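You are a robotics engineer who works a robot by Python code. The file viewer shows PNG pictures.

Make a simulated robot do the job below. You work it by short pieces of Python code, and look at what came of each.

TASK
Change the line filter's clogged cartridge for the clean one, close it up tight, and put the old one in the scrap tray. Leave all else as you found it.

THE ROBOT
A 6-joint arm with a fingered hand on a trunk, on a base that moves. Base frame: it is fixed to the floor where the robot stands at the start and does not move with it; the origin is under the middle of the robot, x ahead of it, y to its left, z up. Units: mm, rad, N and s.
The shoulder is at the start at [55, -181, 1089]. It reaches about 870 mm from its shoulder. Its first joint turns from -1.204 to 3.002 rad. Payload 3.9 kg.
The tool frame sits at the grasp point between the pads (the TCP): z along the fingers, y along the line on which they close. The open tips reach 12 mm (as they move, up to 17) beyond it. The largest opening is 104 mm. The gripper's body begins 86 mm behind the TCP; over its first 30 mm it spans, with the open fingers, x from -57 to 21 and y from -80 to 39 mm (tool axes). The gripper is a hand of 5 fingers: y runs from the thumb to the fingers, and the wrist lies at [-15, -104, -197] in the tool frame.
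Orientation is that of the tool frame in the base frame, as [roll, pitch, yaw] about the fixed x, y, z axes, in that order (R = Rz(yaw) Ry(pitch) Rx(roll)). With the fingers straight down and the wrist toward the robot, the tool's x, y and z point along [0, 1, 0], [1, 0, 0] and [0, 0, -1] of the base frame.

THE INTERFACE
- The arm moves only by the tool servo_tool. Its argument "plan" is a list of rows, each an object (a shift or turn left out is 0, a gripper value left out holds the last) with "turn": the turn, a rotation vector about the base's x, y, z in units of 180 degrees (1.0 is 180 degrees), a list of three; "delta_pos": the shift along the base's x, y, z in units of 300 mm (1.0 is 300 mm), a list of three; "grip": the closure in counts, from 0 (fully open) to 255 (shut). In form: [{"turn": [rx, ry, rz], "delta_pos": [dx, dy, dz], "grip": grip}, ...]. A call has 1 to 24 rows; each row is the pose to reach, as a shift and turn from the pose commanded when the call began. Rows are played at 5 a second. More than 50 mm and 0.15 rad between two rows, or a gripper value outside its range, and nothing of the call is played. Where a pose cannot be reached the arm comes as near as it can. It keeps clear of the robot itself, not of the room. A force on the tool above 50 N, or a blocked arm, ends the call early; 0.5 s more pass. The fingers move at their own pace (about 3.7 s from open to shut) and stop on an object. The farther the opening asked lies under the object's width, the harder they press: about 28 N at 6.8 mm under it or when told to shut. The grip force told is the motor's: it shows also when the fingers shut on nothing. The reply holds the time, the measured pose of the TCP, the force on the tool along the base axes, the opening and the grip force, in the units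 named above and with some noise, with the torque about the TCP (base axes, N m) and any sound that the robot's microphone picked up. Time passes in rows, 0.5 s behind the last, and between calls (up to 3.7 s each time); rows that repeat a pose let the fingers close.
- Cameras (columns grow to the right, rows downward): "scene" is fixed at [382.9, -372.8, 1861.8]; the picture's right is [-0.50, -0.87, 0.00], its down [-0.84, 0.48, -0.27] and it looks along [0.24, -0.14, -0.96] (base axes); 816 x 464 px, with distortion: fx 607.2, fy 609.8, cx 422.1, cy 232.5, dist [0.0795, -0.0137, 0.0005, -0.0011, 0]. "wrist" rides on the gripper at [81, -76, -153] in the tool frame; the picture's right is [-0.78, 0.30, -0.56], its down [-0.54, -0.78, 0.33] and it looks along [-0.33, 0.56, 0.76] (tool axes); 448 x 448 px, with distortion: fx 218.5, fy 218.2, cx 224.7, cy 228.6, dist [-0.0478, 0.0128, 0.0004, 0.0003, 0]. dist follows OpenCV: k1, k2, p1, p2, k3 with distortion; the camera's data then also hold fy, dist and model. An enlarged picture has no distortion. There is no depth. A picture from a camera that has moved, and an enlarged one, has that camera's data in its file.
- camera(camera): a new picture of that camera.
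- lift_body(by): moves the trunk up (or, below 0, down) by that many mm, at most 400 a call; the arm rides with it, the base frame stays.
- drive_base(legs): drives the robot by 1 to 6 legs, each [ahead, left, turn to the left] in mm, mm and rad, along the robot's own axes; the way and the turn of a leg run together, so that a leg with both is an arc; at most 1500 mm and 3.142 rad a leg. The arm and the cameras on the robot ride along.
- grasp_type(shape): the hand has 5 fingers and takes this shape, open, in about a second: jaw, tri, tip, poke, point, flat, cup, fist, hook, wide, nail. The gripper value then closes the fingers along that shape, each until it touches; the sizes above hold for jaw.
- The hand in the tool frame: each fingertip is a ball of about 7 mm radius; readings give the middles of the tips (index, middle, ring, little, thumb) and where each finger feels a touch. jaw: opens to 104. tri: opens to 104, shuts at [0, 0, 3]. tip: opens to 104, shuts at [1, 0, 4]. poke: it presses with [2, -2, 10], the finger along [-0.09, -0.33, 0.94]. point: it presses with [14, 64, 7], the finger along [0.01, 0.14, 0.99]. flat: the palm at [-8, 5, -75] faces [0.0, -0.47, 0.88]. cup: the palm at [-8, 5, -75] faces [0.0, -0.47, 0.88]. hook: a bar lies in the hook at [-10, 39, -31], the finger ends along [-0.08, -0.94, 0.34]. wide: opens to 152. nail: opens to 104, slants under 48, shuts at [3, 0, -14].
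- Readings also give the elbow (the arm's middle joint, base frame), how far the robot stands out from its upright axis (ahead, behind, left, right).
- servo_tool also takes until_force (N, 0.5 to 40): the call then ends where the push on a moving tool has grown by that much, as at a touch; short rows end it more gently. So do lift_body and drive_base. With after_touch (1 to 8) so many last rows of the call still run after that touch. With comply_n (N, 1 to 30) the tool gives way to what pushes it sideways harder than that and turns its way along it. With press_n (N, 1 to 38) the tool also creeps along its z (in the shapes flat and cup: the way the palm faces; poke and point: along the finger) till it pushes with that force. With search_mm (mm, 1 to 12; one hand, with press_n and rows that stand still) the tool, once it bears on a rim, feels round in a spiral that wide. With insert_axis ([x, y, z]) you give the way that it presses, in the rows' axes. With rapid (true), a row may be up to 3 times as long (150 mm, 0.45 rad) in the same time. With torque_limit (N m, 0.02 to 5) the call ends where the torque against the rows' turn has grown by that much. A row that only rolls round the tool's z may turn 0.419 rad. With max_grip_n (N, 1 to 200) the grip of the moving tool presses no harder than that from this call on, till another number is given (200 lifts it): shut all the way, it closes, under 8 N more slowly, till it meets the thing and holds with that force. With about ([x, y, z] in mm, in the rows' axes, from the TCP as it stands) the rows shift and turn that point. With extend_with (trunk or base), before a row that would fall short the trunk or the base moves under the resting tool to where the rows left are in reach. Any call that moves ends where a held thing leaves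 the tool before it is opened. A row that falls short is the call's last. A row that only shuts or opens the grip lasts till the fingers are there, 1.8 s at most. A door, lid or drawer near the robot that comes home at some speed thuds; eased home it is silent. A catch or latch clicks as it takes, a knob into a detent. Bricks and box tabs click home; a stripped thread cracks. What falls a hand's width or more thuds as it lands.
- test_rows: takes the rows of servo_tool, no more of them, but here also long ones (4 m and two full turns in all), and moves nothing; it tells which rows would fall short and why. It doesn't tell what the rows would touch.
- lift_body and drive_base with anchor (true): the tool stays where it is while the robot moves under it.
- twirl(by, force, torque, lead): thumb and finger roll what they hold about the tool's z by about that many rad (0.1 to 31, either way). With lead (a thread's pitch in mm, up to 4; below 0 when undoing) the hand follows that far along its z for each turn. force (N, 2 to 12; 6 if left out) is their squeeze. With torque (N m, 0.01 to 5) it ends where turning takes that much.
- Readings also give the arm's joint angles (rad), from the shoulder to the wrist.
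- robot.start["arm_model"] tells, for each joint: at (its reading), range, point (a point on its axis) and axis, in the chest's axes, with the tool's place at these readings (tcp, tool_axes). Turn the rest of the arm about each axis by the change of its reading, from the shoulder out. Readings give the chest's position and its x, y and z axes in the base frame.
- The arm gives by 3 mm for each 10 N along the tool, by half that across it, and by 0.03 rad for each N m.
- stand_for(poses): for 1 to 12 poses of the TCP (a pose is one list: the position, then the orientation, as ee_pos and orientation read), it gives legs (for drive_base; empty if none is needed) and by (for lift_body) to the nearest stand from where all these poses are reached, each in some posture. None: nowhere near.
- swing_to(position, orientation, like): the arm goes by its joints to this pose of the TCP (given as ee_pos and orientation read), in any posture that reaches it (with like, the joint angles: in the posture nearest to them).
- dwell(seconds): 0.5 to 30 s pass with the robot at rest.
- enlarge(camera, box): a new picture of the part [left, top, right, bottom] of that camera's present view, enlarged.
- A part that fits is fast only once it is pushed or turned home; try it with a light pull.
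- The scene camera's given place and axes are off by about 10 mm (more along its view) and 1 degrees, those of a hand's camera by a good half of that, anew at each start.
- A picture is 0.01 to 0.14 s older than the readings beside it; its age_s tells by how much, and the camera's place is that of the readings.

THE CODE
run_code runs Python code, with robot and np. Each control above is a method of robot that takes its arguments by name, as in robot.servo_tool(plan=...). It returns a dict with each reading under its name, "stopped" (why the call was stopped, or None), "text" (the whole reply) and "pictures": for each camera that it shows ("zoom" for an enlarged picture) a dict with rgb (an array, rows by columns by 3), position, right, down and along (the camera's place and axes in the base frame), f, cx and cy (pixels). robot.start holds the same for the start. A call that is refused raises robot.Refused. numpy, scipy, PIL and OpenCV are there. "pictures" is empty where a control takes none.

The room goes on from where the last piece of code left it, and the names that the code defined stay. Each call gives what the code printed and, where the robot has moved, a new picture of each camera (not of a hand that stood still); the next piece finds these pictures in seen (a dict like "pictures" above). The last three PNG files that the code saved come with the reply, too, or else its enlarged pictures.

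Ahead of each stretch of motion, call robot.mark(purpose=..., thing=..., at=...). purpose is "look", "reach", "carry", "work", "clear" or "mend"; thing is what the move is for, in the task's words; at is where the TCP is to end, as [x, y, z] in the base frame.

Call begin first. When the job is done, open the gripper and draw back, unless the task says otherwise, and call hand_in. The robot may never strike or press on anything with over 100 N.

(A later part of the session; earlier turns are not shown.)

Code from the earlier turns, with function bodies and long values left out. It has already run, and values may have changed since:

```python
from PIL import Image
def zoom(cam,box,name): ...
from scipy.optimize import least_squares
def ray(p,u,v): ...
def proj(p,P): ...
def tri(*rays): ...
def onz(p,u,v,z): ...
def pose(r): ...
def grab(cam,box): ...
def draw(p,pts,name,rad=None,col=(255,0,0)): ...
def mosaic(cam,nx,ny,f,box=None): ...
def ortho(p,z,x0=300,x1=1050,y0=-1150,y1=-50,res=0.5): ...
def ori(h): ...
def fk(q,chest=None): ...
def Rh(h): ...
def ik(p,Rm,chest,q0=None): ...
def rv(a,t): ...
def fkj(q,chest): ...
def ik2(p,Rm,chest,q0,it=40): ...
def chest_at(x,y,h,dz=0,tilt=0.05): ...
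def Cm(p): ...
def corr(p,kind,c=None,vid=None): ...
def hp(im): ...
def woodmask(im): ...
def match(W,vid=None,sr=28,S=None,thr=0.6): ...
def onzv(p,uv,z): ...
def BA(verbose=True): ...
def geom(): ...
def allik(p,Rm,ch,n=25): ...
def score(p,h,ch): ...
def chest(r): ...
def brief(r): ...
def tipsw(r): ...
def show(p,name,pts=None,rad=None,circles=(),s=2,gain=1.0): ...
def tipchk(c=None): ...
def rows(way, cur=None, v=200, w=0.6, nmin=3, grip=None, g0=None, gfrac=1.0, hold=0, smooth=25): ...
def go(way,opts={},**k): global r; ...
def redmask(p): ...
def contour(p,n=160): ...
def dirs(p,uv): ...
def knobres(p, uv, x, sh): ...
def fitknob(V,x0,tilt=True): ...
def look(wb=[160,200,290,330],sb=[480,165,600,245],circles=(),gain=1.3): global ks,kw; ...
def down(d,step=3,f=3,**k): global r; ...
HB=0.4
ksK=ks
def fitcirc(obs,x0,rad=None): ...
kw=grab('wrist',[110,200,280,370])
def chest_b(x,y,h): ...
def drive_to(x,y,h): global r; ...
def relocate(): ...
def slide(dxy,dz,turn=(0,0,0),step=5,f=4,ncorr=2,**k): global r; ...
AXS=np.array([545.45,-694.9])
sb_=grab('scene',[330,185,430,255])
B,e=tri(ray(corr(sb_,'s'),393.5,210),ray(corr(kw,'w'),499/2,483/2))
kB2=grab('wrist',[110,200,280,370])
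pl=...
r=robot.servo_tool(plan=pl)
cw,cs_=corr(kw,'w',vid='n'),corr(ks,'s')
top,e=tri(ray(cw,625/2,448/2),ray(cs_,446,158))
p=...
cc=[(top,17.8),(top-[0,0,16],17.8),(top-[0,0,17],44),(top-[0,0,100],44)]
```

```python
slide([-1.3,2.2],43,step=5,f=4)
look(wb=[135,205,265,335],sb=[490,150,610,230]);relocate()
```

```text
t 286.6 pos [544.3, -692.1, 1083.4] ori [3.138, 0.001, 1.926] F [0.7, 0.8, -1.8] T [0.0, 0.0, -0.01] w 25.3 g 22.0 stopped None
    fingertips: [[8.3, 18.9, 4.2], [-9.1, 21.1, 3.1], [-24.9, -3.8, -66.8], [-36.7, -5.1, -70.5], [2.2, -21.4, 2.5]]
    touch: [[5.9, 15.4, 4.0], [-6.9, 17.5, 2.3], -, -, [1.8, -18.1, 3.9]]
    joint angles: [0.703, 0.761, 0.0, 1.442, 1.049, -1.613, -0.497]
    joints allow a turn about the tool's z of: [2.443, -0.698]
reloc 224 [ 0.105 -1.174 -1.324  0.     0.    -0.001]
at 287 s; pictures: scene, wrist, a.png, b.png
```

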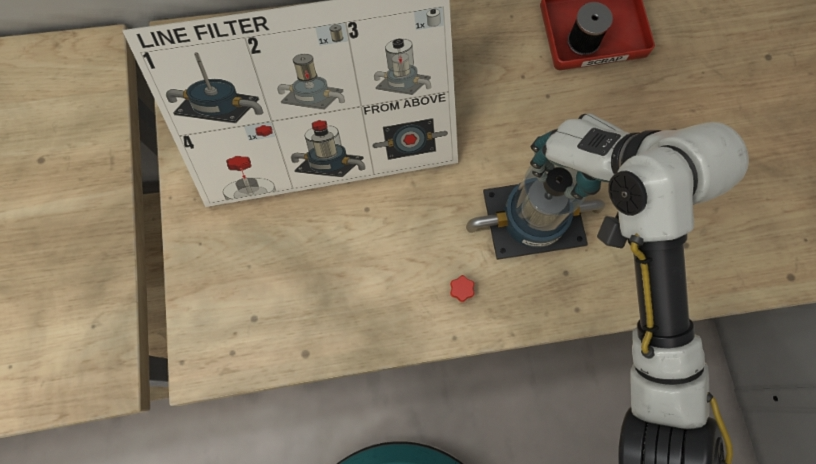

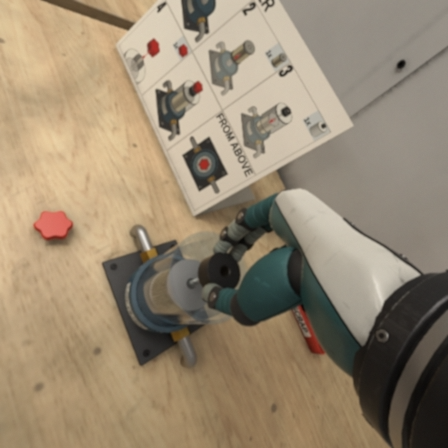

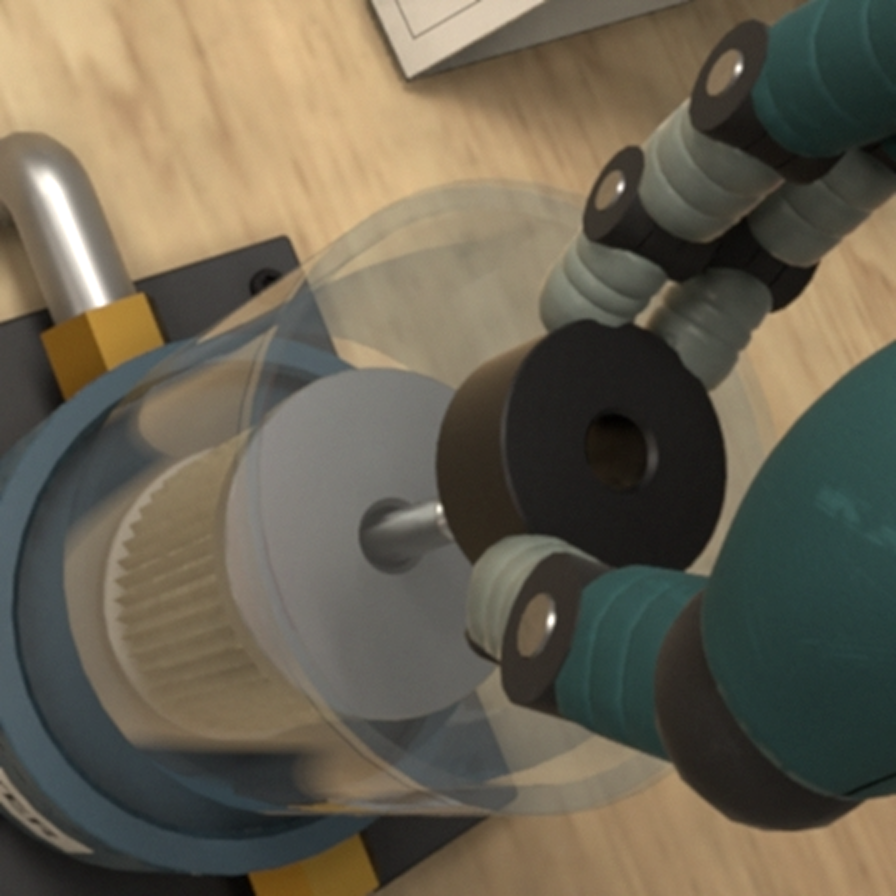

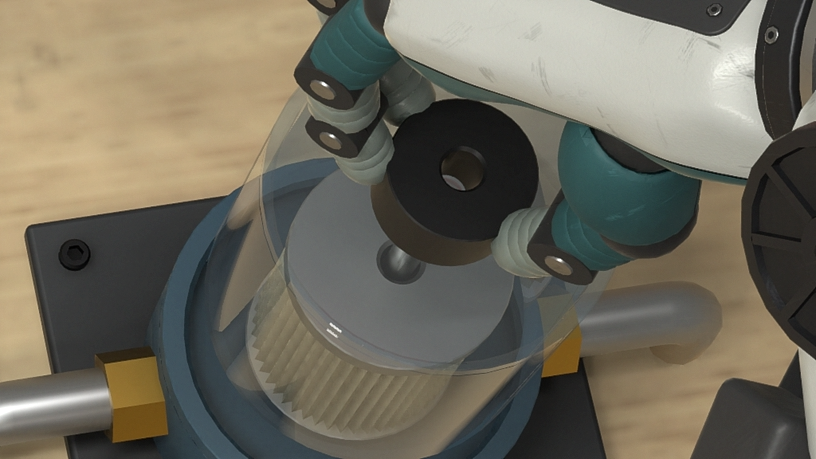

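```python
cw,cs_=corr(kw,'w',vid='n'),corr(ks,'s')
top,e=tri(ray(cw,621/2,452/2),ray(cs_,463.5,169));print('top',top,e)
AXS=np.array([545.55,-694.85]);d=AXS-top[:2];print(d)
assert np.linalg.norm(d)<4.5
slide(d*0.9,top[2]-1044.2+4,step=3,f=4,ncorr=1)
look(wb=[140,205,270,335])
```

```text
top [ 544.111 -693.542 1085.734] [0.14, 0.14]
[ 1.439 -1.308]
t 290.5 pos [546.7, -693.2, 1042.0] ori [3.138, 0.001, 1.926] F [-1.2, 0.4, 1.5] T [-0.03, 0.04, -0.01] w 24.8 g 22.0 stopped stopped in row 16: the force on the tool changed by as much as was asked; the commanded pose now lies on the row's line, as far along as the tool got
    fingertips: [[8.3, 18.5, 4.5], [-9.1, 21.1, 3.1], [-24.9, -3.8, -66.8], [-36.7, -5.1, -70.5], [-0.4, -21.9, 3.1]]
    touch: [[5.9, 14.7, 3.9], [-6.5, 16.9, 2.8], -, -, [-1.2, -18.4, 3.2]]
    joint angles: [0.644, 0.738, 0.0, 1.401, 1.031, -1.534, -0.548]
    joints allow a turn about the tool's z of: [2.967, -0.698]
    stopped in row 16: the force on the tool changed by as much as was asked; the commanded pose now lies on the row's line, as far along as the tool got
at 290 s; pictures: scene, wrist, a.png, b.png
```

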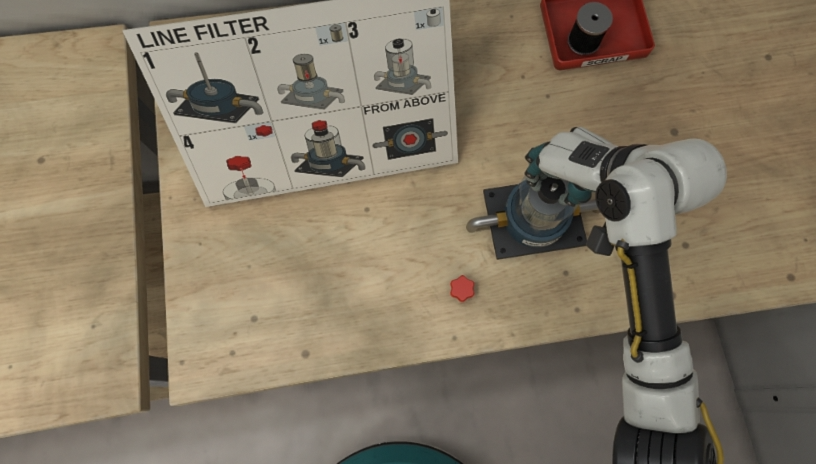

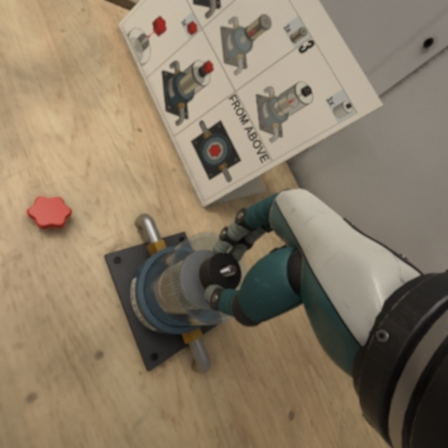

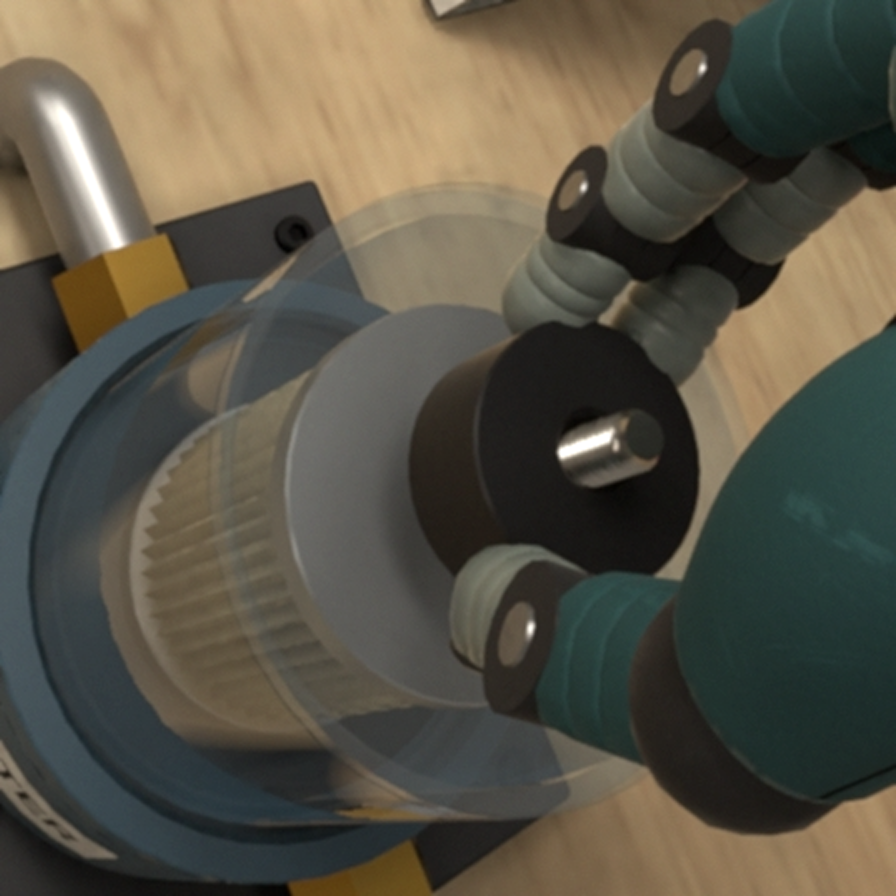

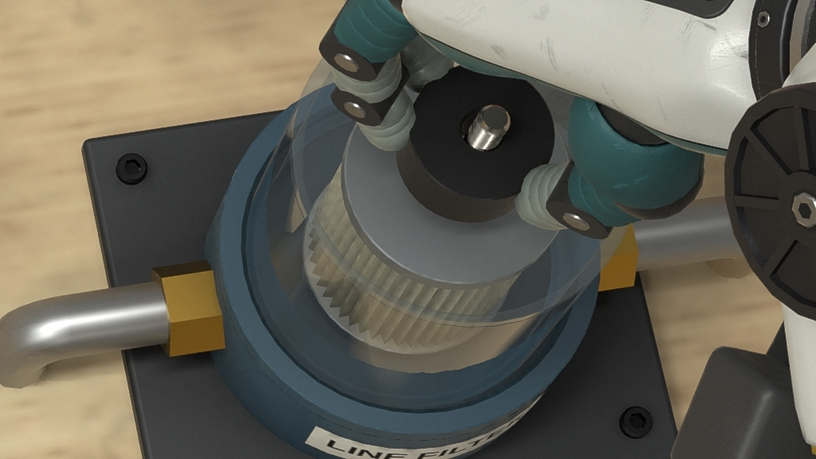

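```python
relocate();cw,cs_=corr(kw,'w',vid='n'),corr(ks,'s')
x=fitcirc([(cw,np.array([(487,392),(479,450),(490,510),(520,335),(690,430),(699,480),(690,530),(665,570)])/2),(cs_,[(417,100),(433,80),(554,135),(545,100),(480,198),(440,186),(415,155)])],[546,-694,1044,17.8])
cc=[([x[0],x[1],1044.2],17.8),([x[0],x[1],1028.2],17.8),([x[0],x[1],944.2],44)]
show(cw,'a.png',circles=cc,gain=1.5);show(cs_,'b.png',circles=cc,gain=1.6)
KK=fitknob([corr(ksK,'s'),corr(grab('wrist',[10,175,90,255]),'w',vid='n')],[503,-530,916],False)
Image.open('b.png').save('b.png')
```

```text
reloc 176 [-0.311  0.104  0.151 -0.001  0.001 -0.   ]
circle [ 546.545 -695.153 1044.558   17.716] res 0.72
knob [ 501.403 -530.382  919.351   -0.      -0.       0.501] res 0.244
at 290 s; pictures: a.png, b.png
```

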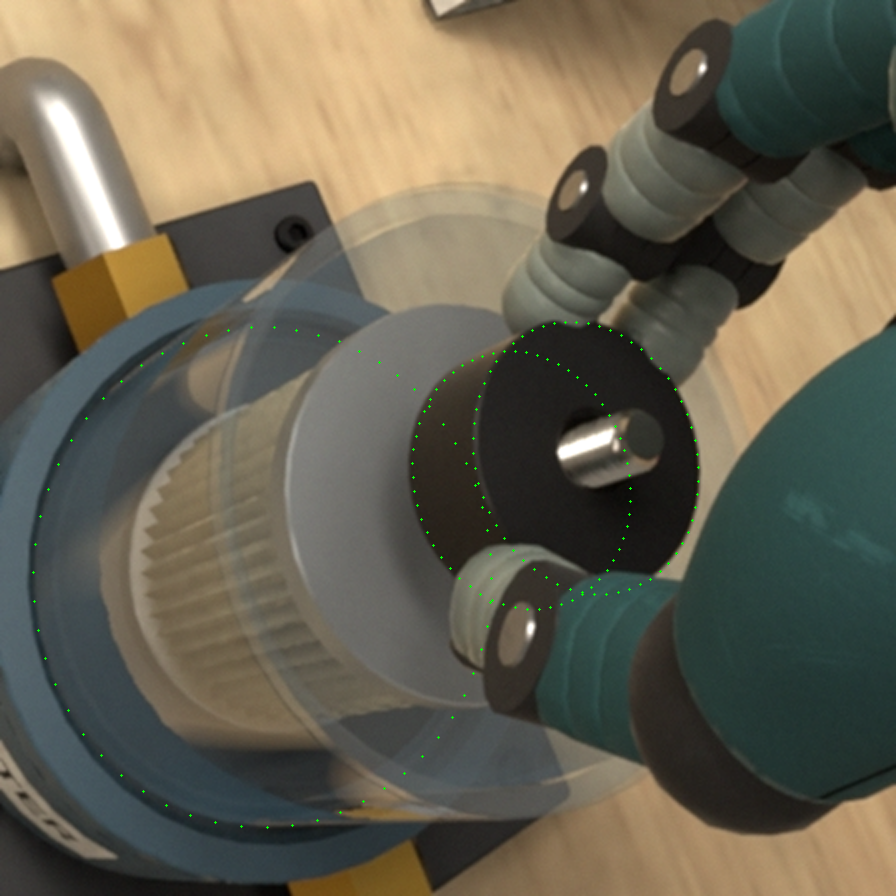

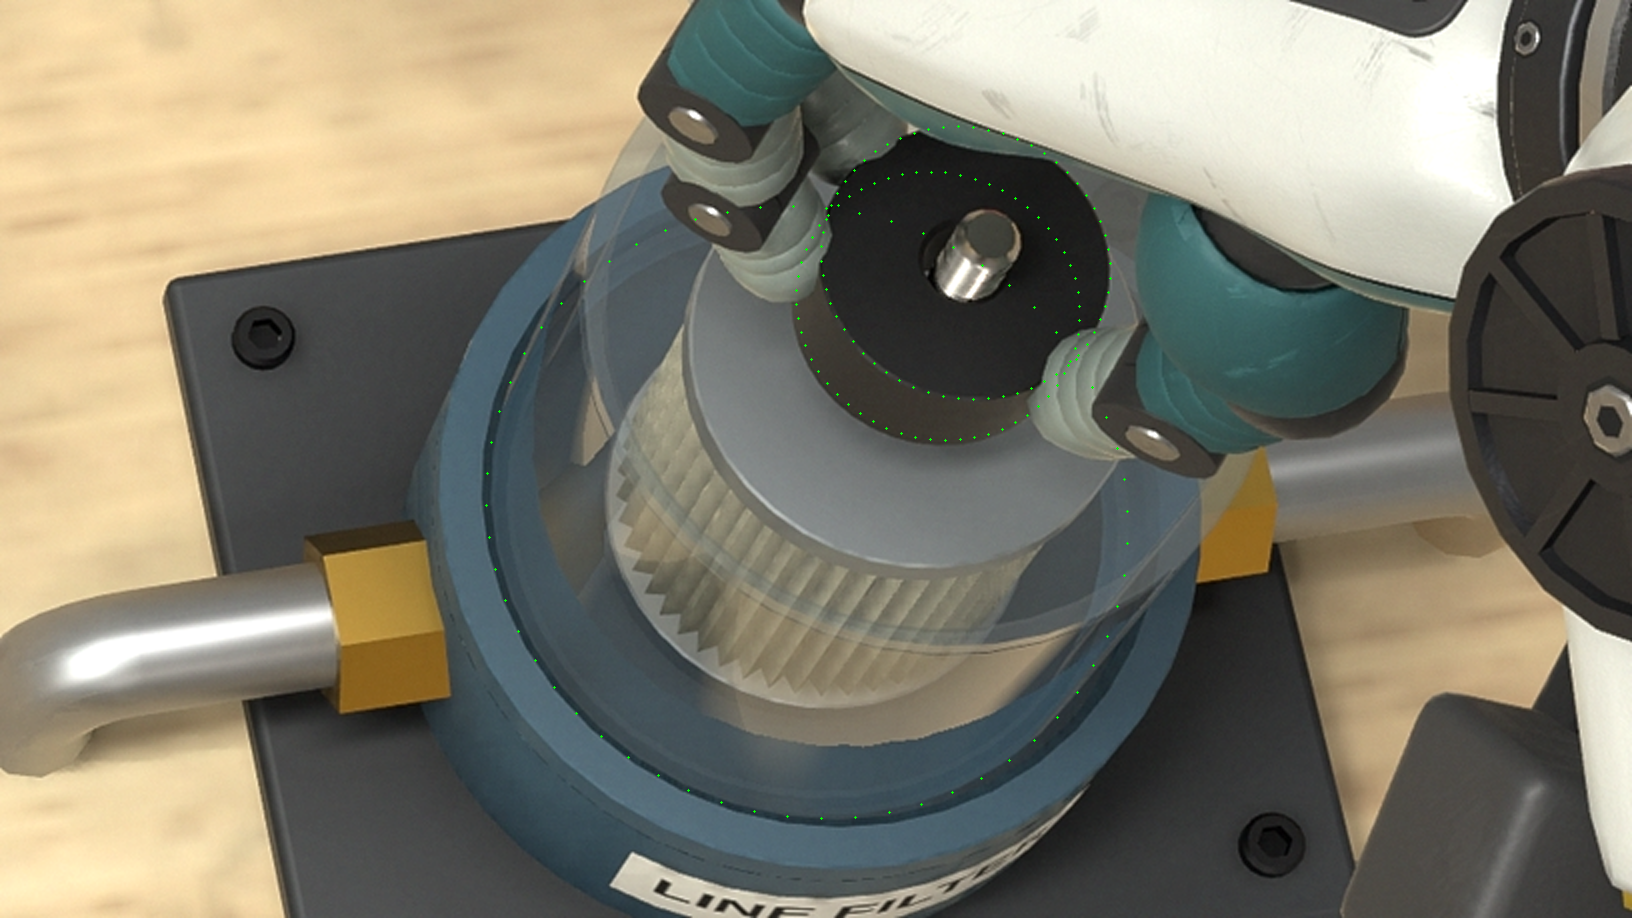

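```python
robot.mark(purpose='clear',thing='bowl',at=[AXS[0],AXS[1],1085])
r=robot.servo_tool(plan=[dict(grip=135)]);brief(r)
HK=KK[5]-np.pi/6
robot.mark(purpose='reach',thing='red knob',at=[KK[0],KK[1],916])
p,R=pose(r)
go([([p[0],p[1],1090],None),([520,-600,1080],Rh(0.15)),([KK[0],KK[1],1020],Rh(HK)),([KK[0],KK[1],958],None)],v=200,smooth=30,grip=30)
r=robot.grasp_type(shape='tip');brief(r)
look(wb=[150,235,250,335]);KK2=fitknob([corr(ksK,'s'),corr(kw,'w')],KK[:3],False)
```

```text
t 292.0 pos [546.8, -693.7, 1041.9] ori [3.138, 0.001, 1.926] F [0.4, -0.1, 0.1] T [-0.02, -0.02, 0.04] w 49.7 g 0.1 stopped None
    mean force: [-0.06, 0.0, 0.09]
    fingertips: [[7.6, 31.6, 4.0], [-8.4, 31.6, 4.3], [-25.8, -6.0, -55.9], [-35.3, -8.9, -62.1], [0.2, -32.8, 3.1]]
    joint angles: [0.642, 0.74, 0.0, 1.401, 1.033, -1.531, -0.548]
    joints allow a turn about the tool's z of: [2.967, -0.698]
9 rows
t 294.4 pos [500.5, -532.7, 959.5] ori [-3.14, 0.0, 1.543] F [0.6, -0.6, -0.5] T [0.0, -0.01, 0.02] w 90.3 g 0.1 stopped None
    fingertips: [[8.2, 52.9, 3.8], [-8.6, 52.7, 4.3], [-25.0, -6.6, -54.9], [-37.0, -9.3, -62.1], [-0.8, -54.1, 2.6]]
    joint angles: [0.173, 0.394, 0.0, 2.005, 0.419, -1.492, 0.059]
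    joints allow a turn about the tool's z of: [1.92, -1.396]
t 295.3 pos [500.2, -533.8, 959.5] ori [-3.14, 0.0, 1.543] F [0.1, -0.2, -1.0] T [-0.01, -0.03, -0.03] w 104.1 g 0.0 stopped None
    fingertips: [[1.0, 57.9, 3.0], [-9.3, -3.8, -45.9], [-25.0, -6.6, -54.9], [-37.0, -9.3, -62.1], [-0.2, -59.4, 2.5]]
    joint angles: [0.171, 0.393, 0.0, 2.005, 0.419, -1.491, 0.058]
knob [ 501.685 -530.937  917.209    0.       0.       0.506] res 0.199
at 295 s; pictures: scene, wrist, a.png, b.png
```

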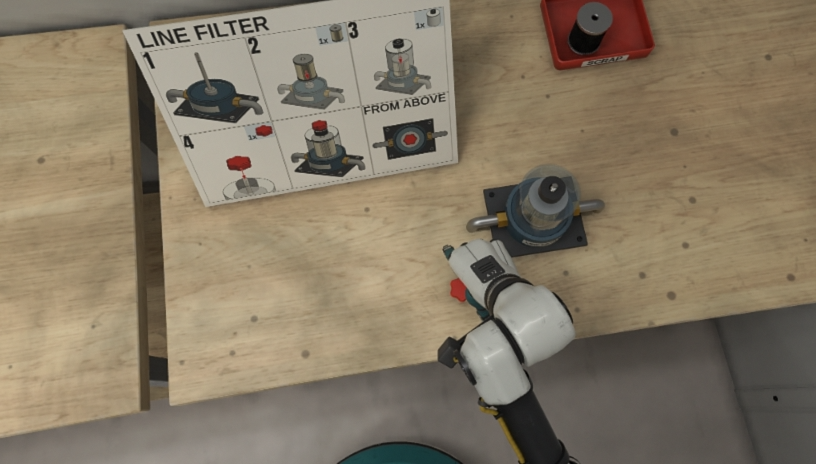

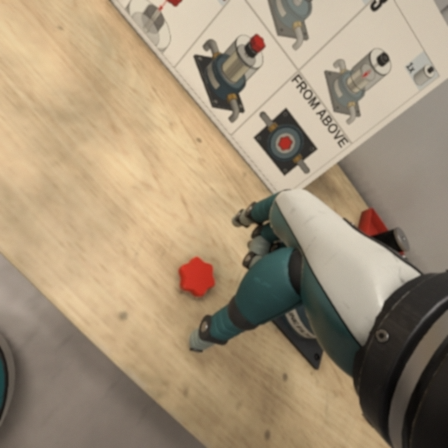

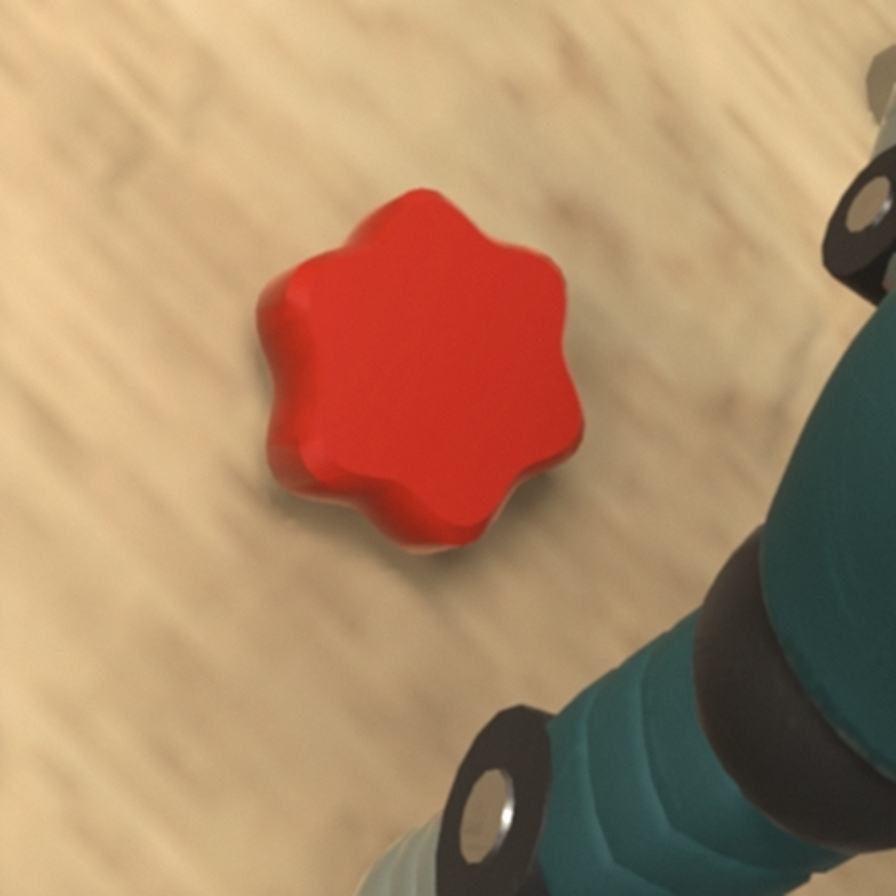

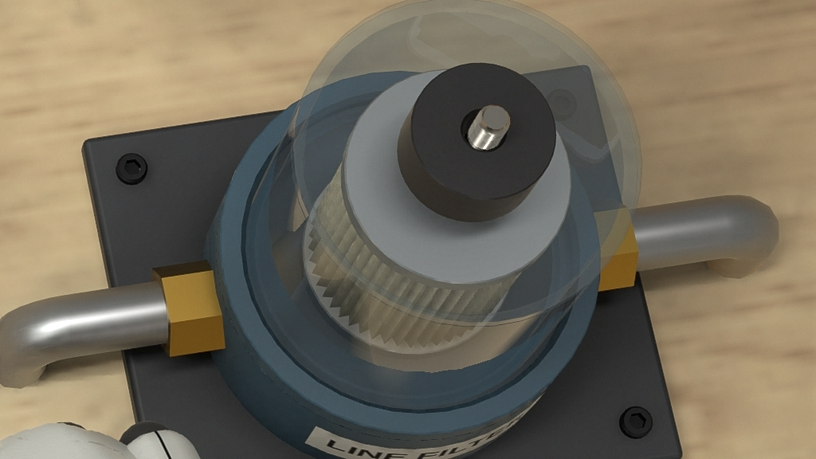

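```python
go([([501.5,-530.7,916.0],Rh(HK))],v=45,grip=130)
kw=grab('wrist',[170,220,270,320]);show(corr(kw,'w'),'a.png',tipsw(r)[[0,4]],7,gain=1.3)
K3=fitknob([corr(ksK,'s'),corr(kw,'w')],KK[:3],False);p,R=pose(r);print('in tool',R.T@(K3[:3]-p))
```

```text
7 rows
t 297.9 pos [502.6, -526.9, 915.9] ori [-3.139, -0.002, 1.552] F [0.0, -0.8, -0.4] T [0.0, 0.05, -0.01] w 48.9 g 0.1 stopped None
    fingertips: [[0.8, 31.8, 4.9], [-9.6, -4.4, -47.0], [-25.0, -6.6, -54.9], [-35.3, -7.9, -61.1], [0.3, -33.1, 3.6]]
    joint angles: [0.131, 0.332, 0.0, 1.922, 0.37, -1.382, -0.005]
    joints allow a turn about the tool's z of: [2.094, -1.571]
knob [ 501.565 -530.841  917.783   -0.      -0.       0.511] res 0.213
in tool [-3.956 -0.965 -1.888]
at 298 s; pictures: scene, wrist, a.png
```

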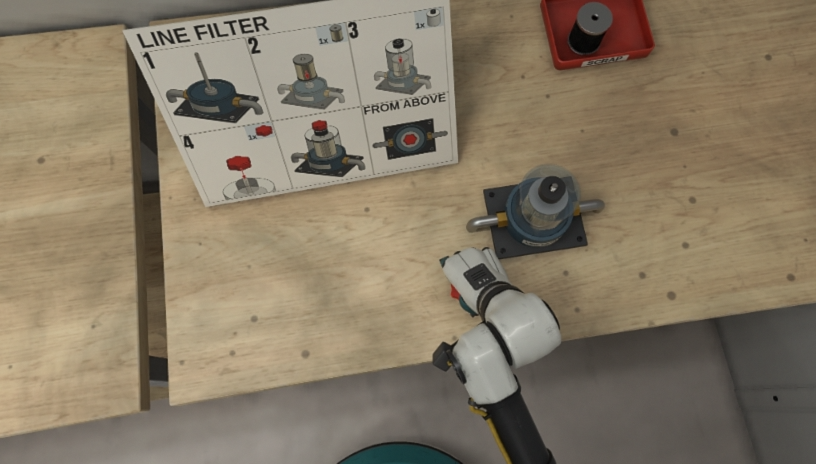

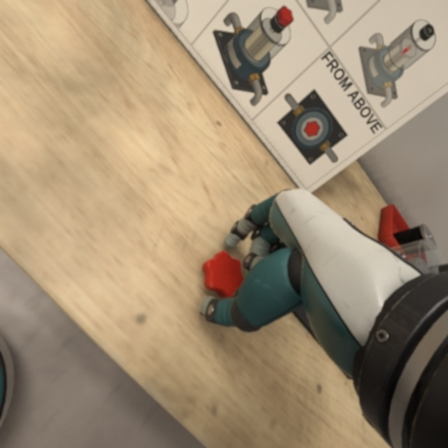

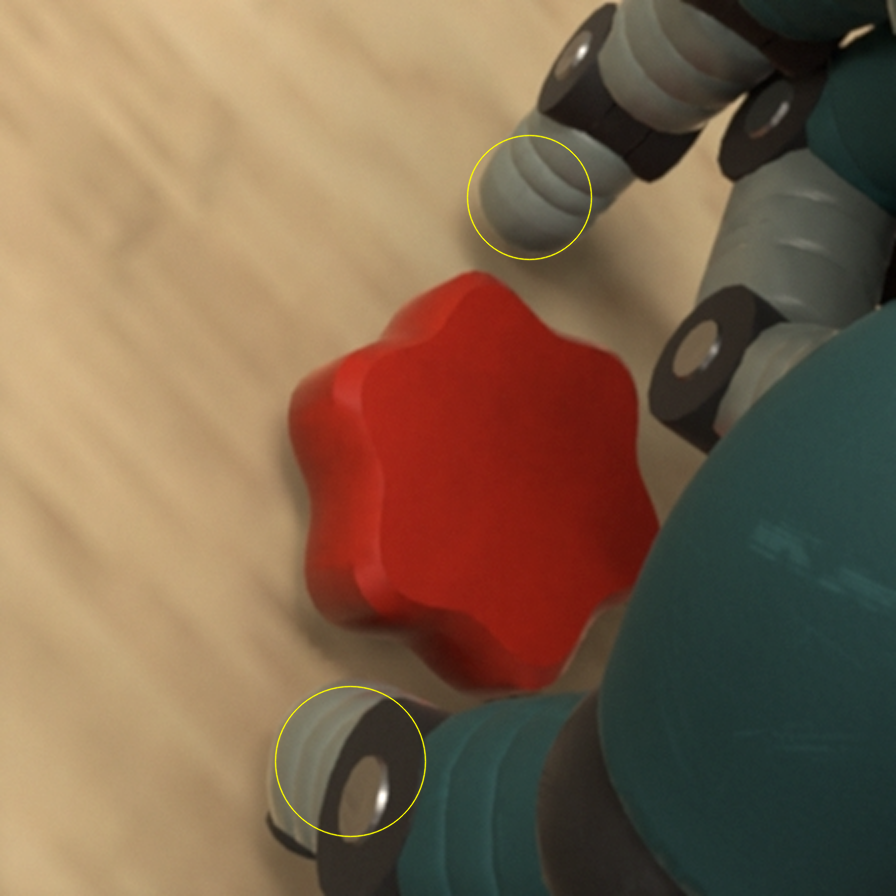

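```python
dd=(np.array([-0.7,-4.3,-0.7])/300).tolist()
r=robot.servo_tool(plan=[dict(delta_pos=dd),dict(delta_pos=dd),dict(delta_pos=dd,grip=255)],max_grip_n=18);brief(r)
kw=grab('wrist',[170,220,270,320]);show(corr(kw,'w'),'a.png',tipsw(r)[[0,4]],7,gain=1.3)
K3=fitknob([corr(kw,'w')],KK[:3],True);p,R=pose(r);print('in tool',R.T@(K3[:3]-p))
```

```text
t 299.8 pos [502.8, -531.0, 913.6] ori [-3.139, -0.002, 1.552] F [0.8, -0.7, -0.1] T [0.02, -0.01, 0.01] w 35.0 g 16.7 stopped None
    mean force: [0.04, 0.02, 0.08]
    fingertips: [[1.6, 25.1, 4.2], [-9.0, -3.6, -53.4], [-25.0, -6.6, -61.7], [-36.2, -6.7, -67.5], [0.2, -23.8, 3.3]]
    touch: [[2.4, 21.2, 4.3], -, -, -, [1.9, -18.9, 3.0]]
    joint angles: [0.126, 0.347, 0.0, 1.916, 0.384, -1.372, -0.003]
    joints allow a turn about the tool's z of: [2.094, -1.571]
knob [ 503.957 -529.422  917.806   -0.006    0.041    0.51 ] res 0.144
in tool [ 1.608  1.117 -4.206]
at 300 s; pictures: scene, wrist, a.png
```

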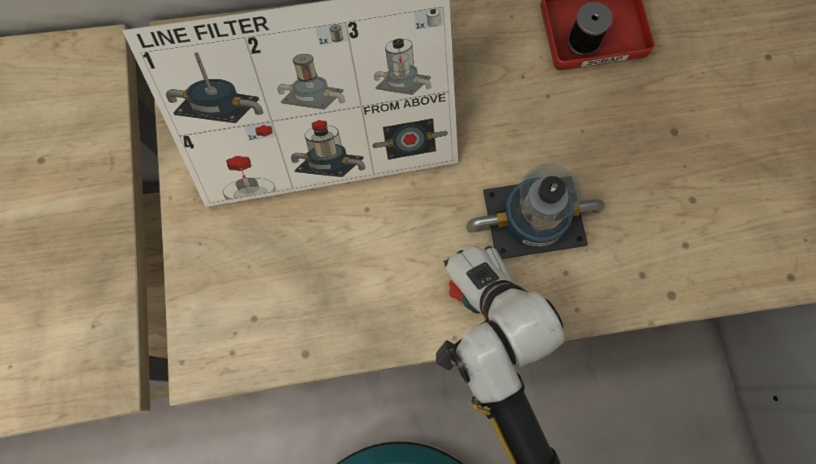

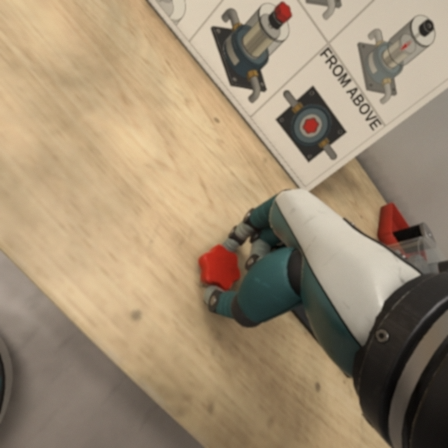

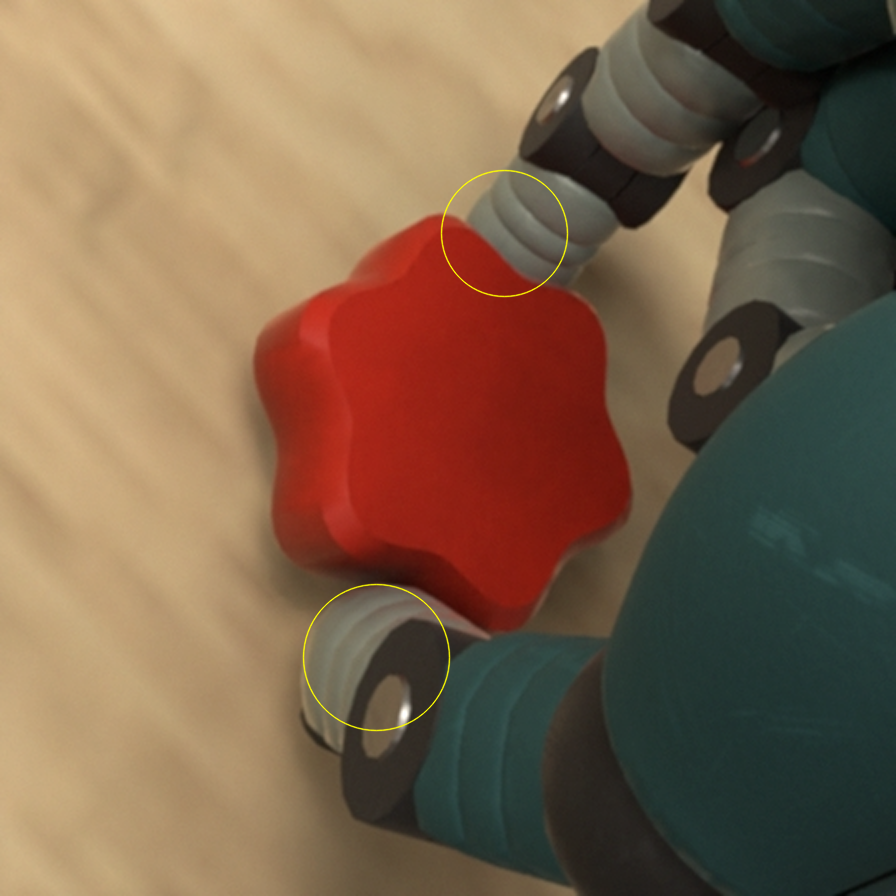

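```python
robot.mark(purpose='carry',thing='red knob (onto the stud)',at=[AXS[0],AXS[1],1064])
p,R=pose(r)
go([([p[0],p[1],1000],None),([515,-590,1098],Rh(0.3)),([AXS[0],AXS[1]-1,1098],Rh(0.5)),([AXS[0],AXS[1]-1,1077],None)],v=170,smooth=35)
look(wb=[170,220,270,320],sb=[505,155,605,215]);relocate()
K4=fitknob([corr(ks,'s'),corr(kw,'w',vid='n')],[AXS[0],AXS[1],1081],True);p,R=pose(r);print('in tool',R.T@(K4[:3]-p))
fitknob([corr(kw,'w',vid='n')],K4[:3],True);fitknob([corr(ks,'s'),corr(kw,'w',vid='n')],K4[:3],False)
```

```text
12 rows
t 302.7 pos [545.4, -697.4, 1077.6] ori [3.14, -0.002, 2.066] F [-0.1, -0.7, 0.2] T [0.0, -0.02, -0.02] w 34.5 g 18.0 stopped None
    fingertips: [[1.6, 25.1, 4.2], [-9.4, -1.4, -59.5], [-25.3, -4.1, -65.5], [-36.8, -5.6, -70.9], [0.7, -24.5, 2.8]]
    touch: [[3.0, 21.2, 4.1], -, -, -, [2.3, -19.2, 3.3]]
    joint angles: [0.771, 0.742, 0.0, 1.321, 1.084, -1.663, -0.686]
    joints allow a turn about the tool's z of: [2.618, -0.524]
reloc 255 [-0.745  0.131  0.512  0.001  0.002 -0.   ]
knob [ 545.086 -693.189 1081.947   -0.003    0.02    -0.019] res 0.166
in tool [ 3.863  1.732 -4.336]
knob [ 545.12  -693.178 1081.883   -0.008    0.018   -0.022] res 0.117
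knob [ 545.108 -693.287 1081.646    0.       0.      -0.014] res 0.176
at 303 s; pictures: scene, wrist, a.png, b.png
```

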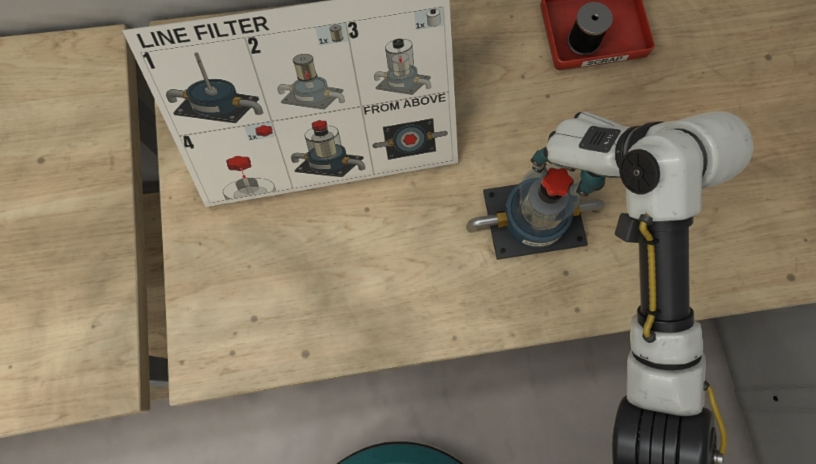

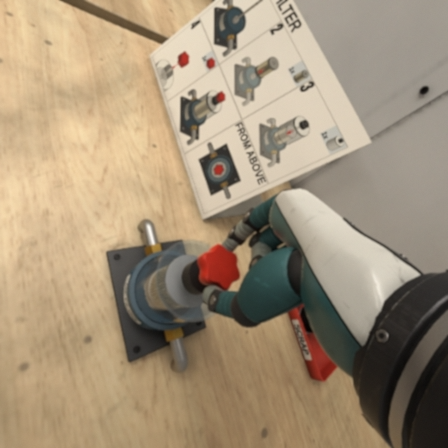

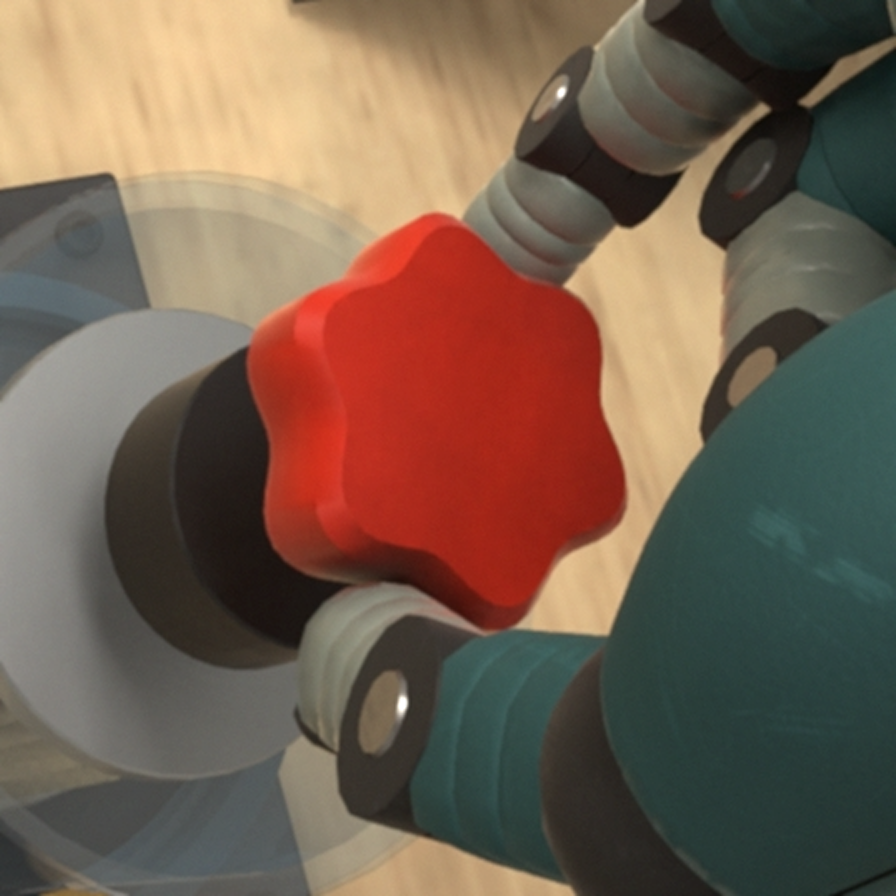

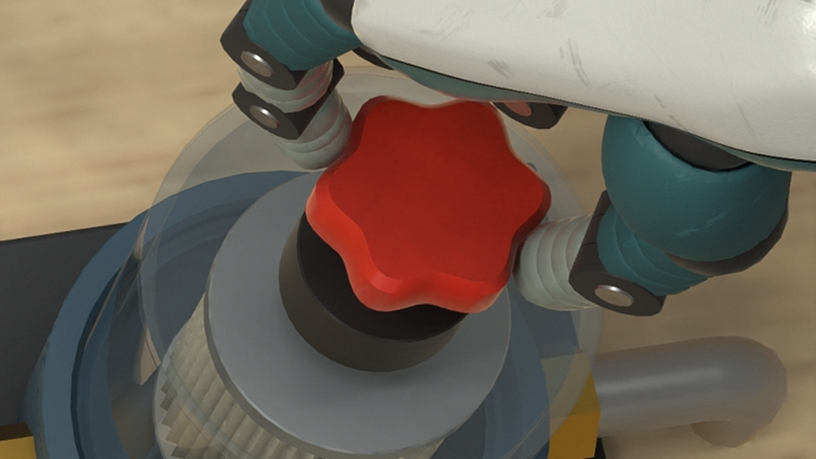

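```python
slide([0.8,-1.7],18,turn=(0,-0.008,0),step=2,f=3,ncorr=1)
look(wb=[170,220,270,320],sb=[505,155,605,215]);relocate()
K5=fitknob([corr(ks,'s'),corr(kw,'w',vid='n')],[AXS[0],AXS[1],1070],True);p,R=pose(r);print('in tool',R.T@(K5[:3]-p))
```

```text
t 305.2 pos [546.9, -699.8, 1062.5] ori [3.134, 0.006, 2.067] F [-0.5, -0.3, 0.8] T [-0.02, -0.02, 0.01] w 34.7 g 17.5 stopped stopped in row 9: the force on the tool changed by as much as was asked; the commanded pose now lies on the row's line, as far along as the tool got
    fingertips: [[1.6, 25.1, 4.2], [-9.4, -1.4, -59.5], [-25.3, -4.1, -65.5], [-36.8, -5.6, -70.9], [0.7, -24.5, 2.8]]
    touch: [[1.6, 19.7, 4.0], -, -, -, [2.5, -19.1, 3.2]]
    joint angles: [0.745, 0.738, 0.0, 1.309, 1.084, -1.627, -0.71]
    joints allow a turn about the tool's z of: [2.967, -0.524]
    stopped in row 9: the force on the tool changed by as much as was asked; the commanded pose now lies on the row's line, as far along as the tool got
reloc 233 [-0.496 -0.542 -0.461  0.001 -0.001 -0.002]
knob [ 545.715 -694.766 1067.405   -0.012    0.006   -0.021] res 0.171
in tool [ 4.962  1.392 -4.924]
at 305 s; pictures: scene, wrist, a.png, b.png
```

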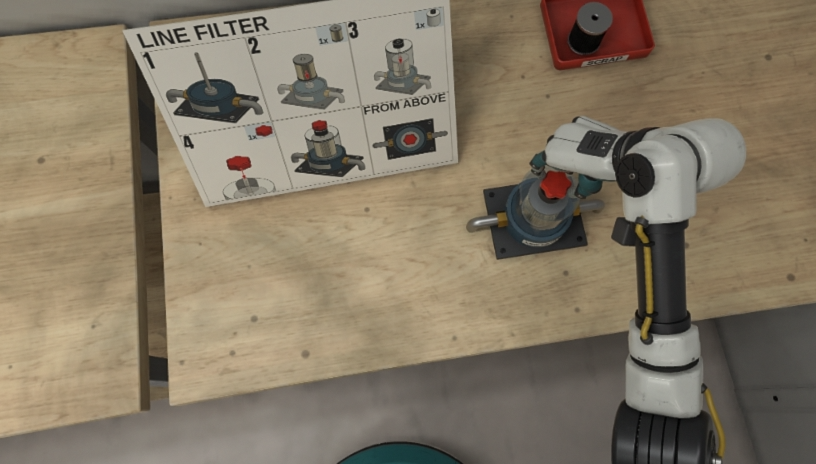

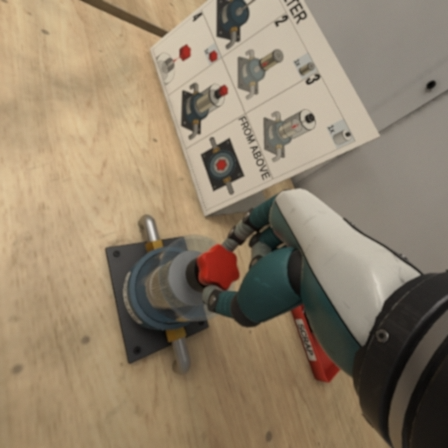

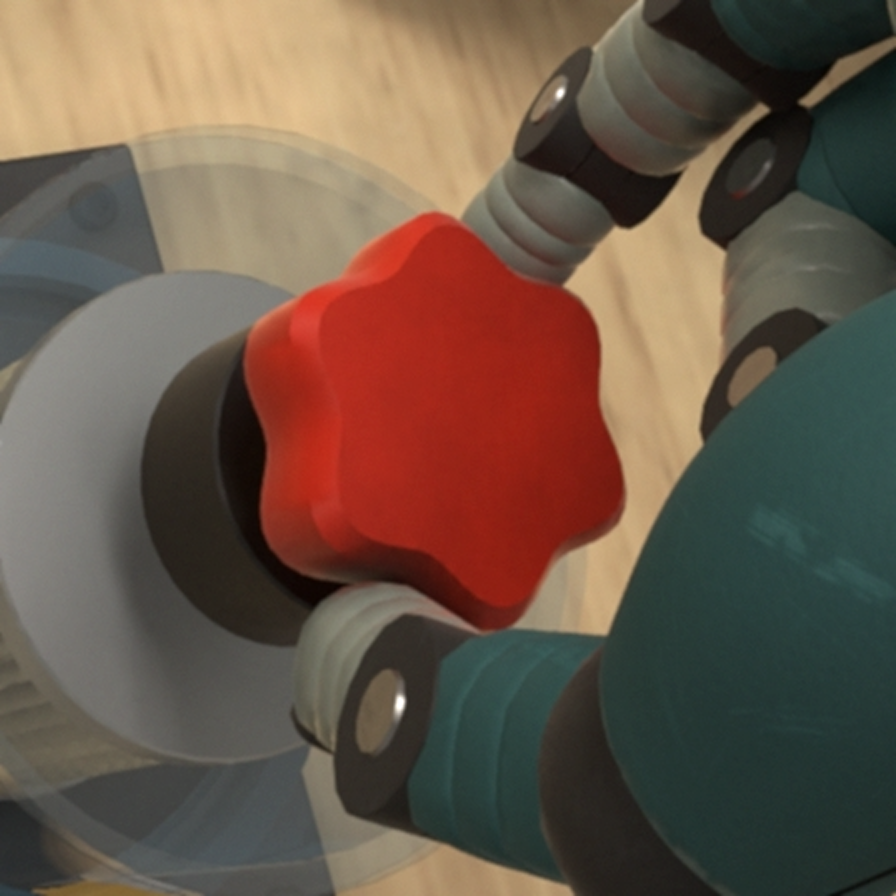

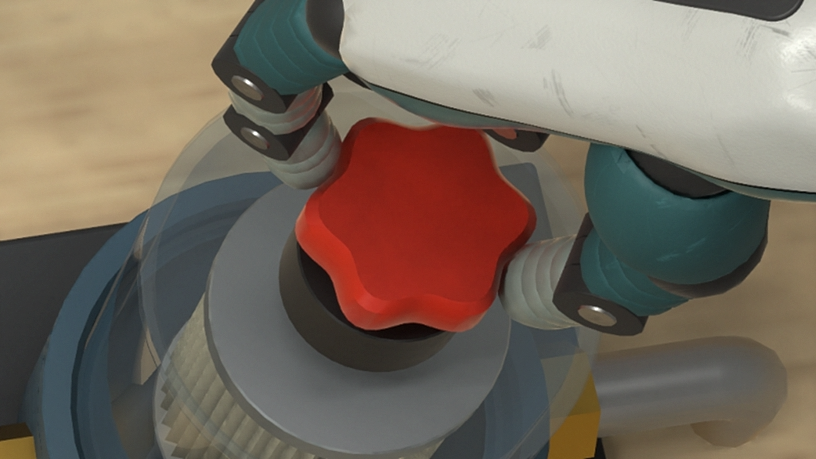

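```python
robot.mark(purpose='work',thing='red knob (screw on and tighten)',at=[AXS[0],AXS[1],1058])
AXS=np.array([545.8,-694.85])
p,R=pose(r);ab=[float(AXS[0]-p[0])*.85,float(AXS[1]-p[1])*.85,0.]
pl=[dict(turn=[0,0,-1.8*(i+1)/13/np.pi]) for i in range(13)]
print(robot.test_rows(plan=pl)['text'])
r=robot.servo_tool(plan=pl,about=ab,press_n=3,torque_limit=0.3);brief(r)
look(wb=[170,220,270,320],sb=[505,155,605,215]);relocate()
K5=fitknob([corr(kw,'w',vid='n')],[AXS[0],AXS[1],1067],True);p,R=pose(r);print('in tool',R.T@(K5[:3]-p))
```

```text
every row is in reach
fingertips at the last pose, as now bent (base frame): [[553.0, -723.0, 1059.0], [536.0, -699.0, 1122.0], [520.0, -701.0, 1129.0], [509.0, -703.0, 1134.0], [540.0, -676.0, 1059.0]]
t 308.3 pos [543.8, -694.1, 1061.5] ori [3.133, 0.0, 0.266] F [3.5, -0.3, 3.5] T [-0.05, -0.01, 0.04] w 33.4 g 17.8 stopped None
    fingertips: [[-1.0, 25.1, 4.0], [-9.4, -1.4, -59.5], [-25.3, -4.1, -65.5], [-36.8, -5.6, -70.9], [0.1, -23.0, 2.7]]
    touch: [[0.0, 20.8, 3.9], -, -, -, [1.6, -19.3, 3.2]]
    joint angles: [0.688, 0.346, 0.0, 1.456, -0.274, -1.775, 0.874]
    joints allow a turn about the tool's z of: [0.873, -2.443]
reloc 262 [-0.631  0.145 -0.058  0.001  0.001 -0.002]
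knob [ 545.664 -695.188 1066.439    0.004    0.02     0.269] res 0.201
in tool [ 1.512  1.582 -4.925]
at 308 s; pictures: scene, wrist, a.png, b.png
```

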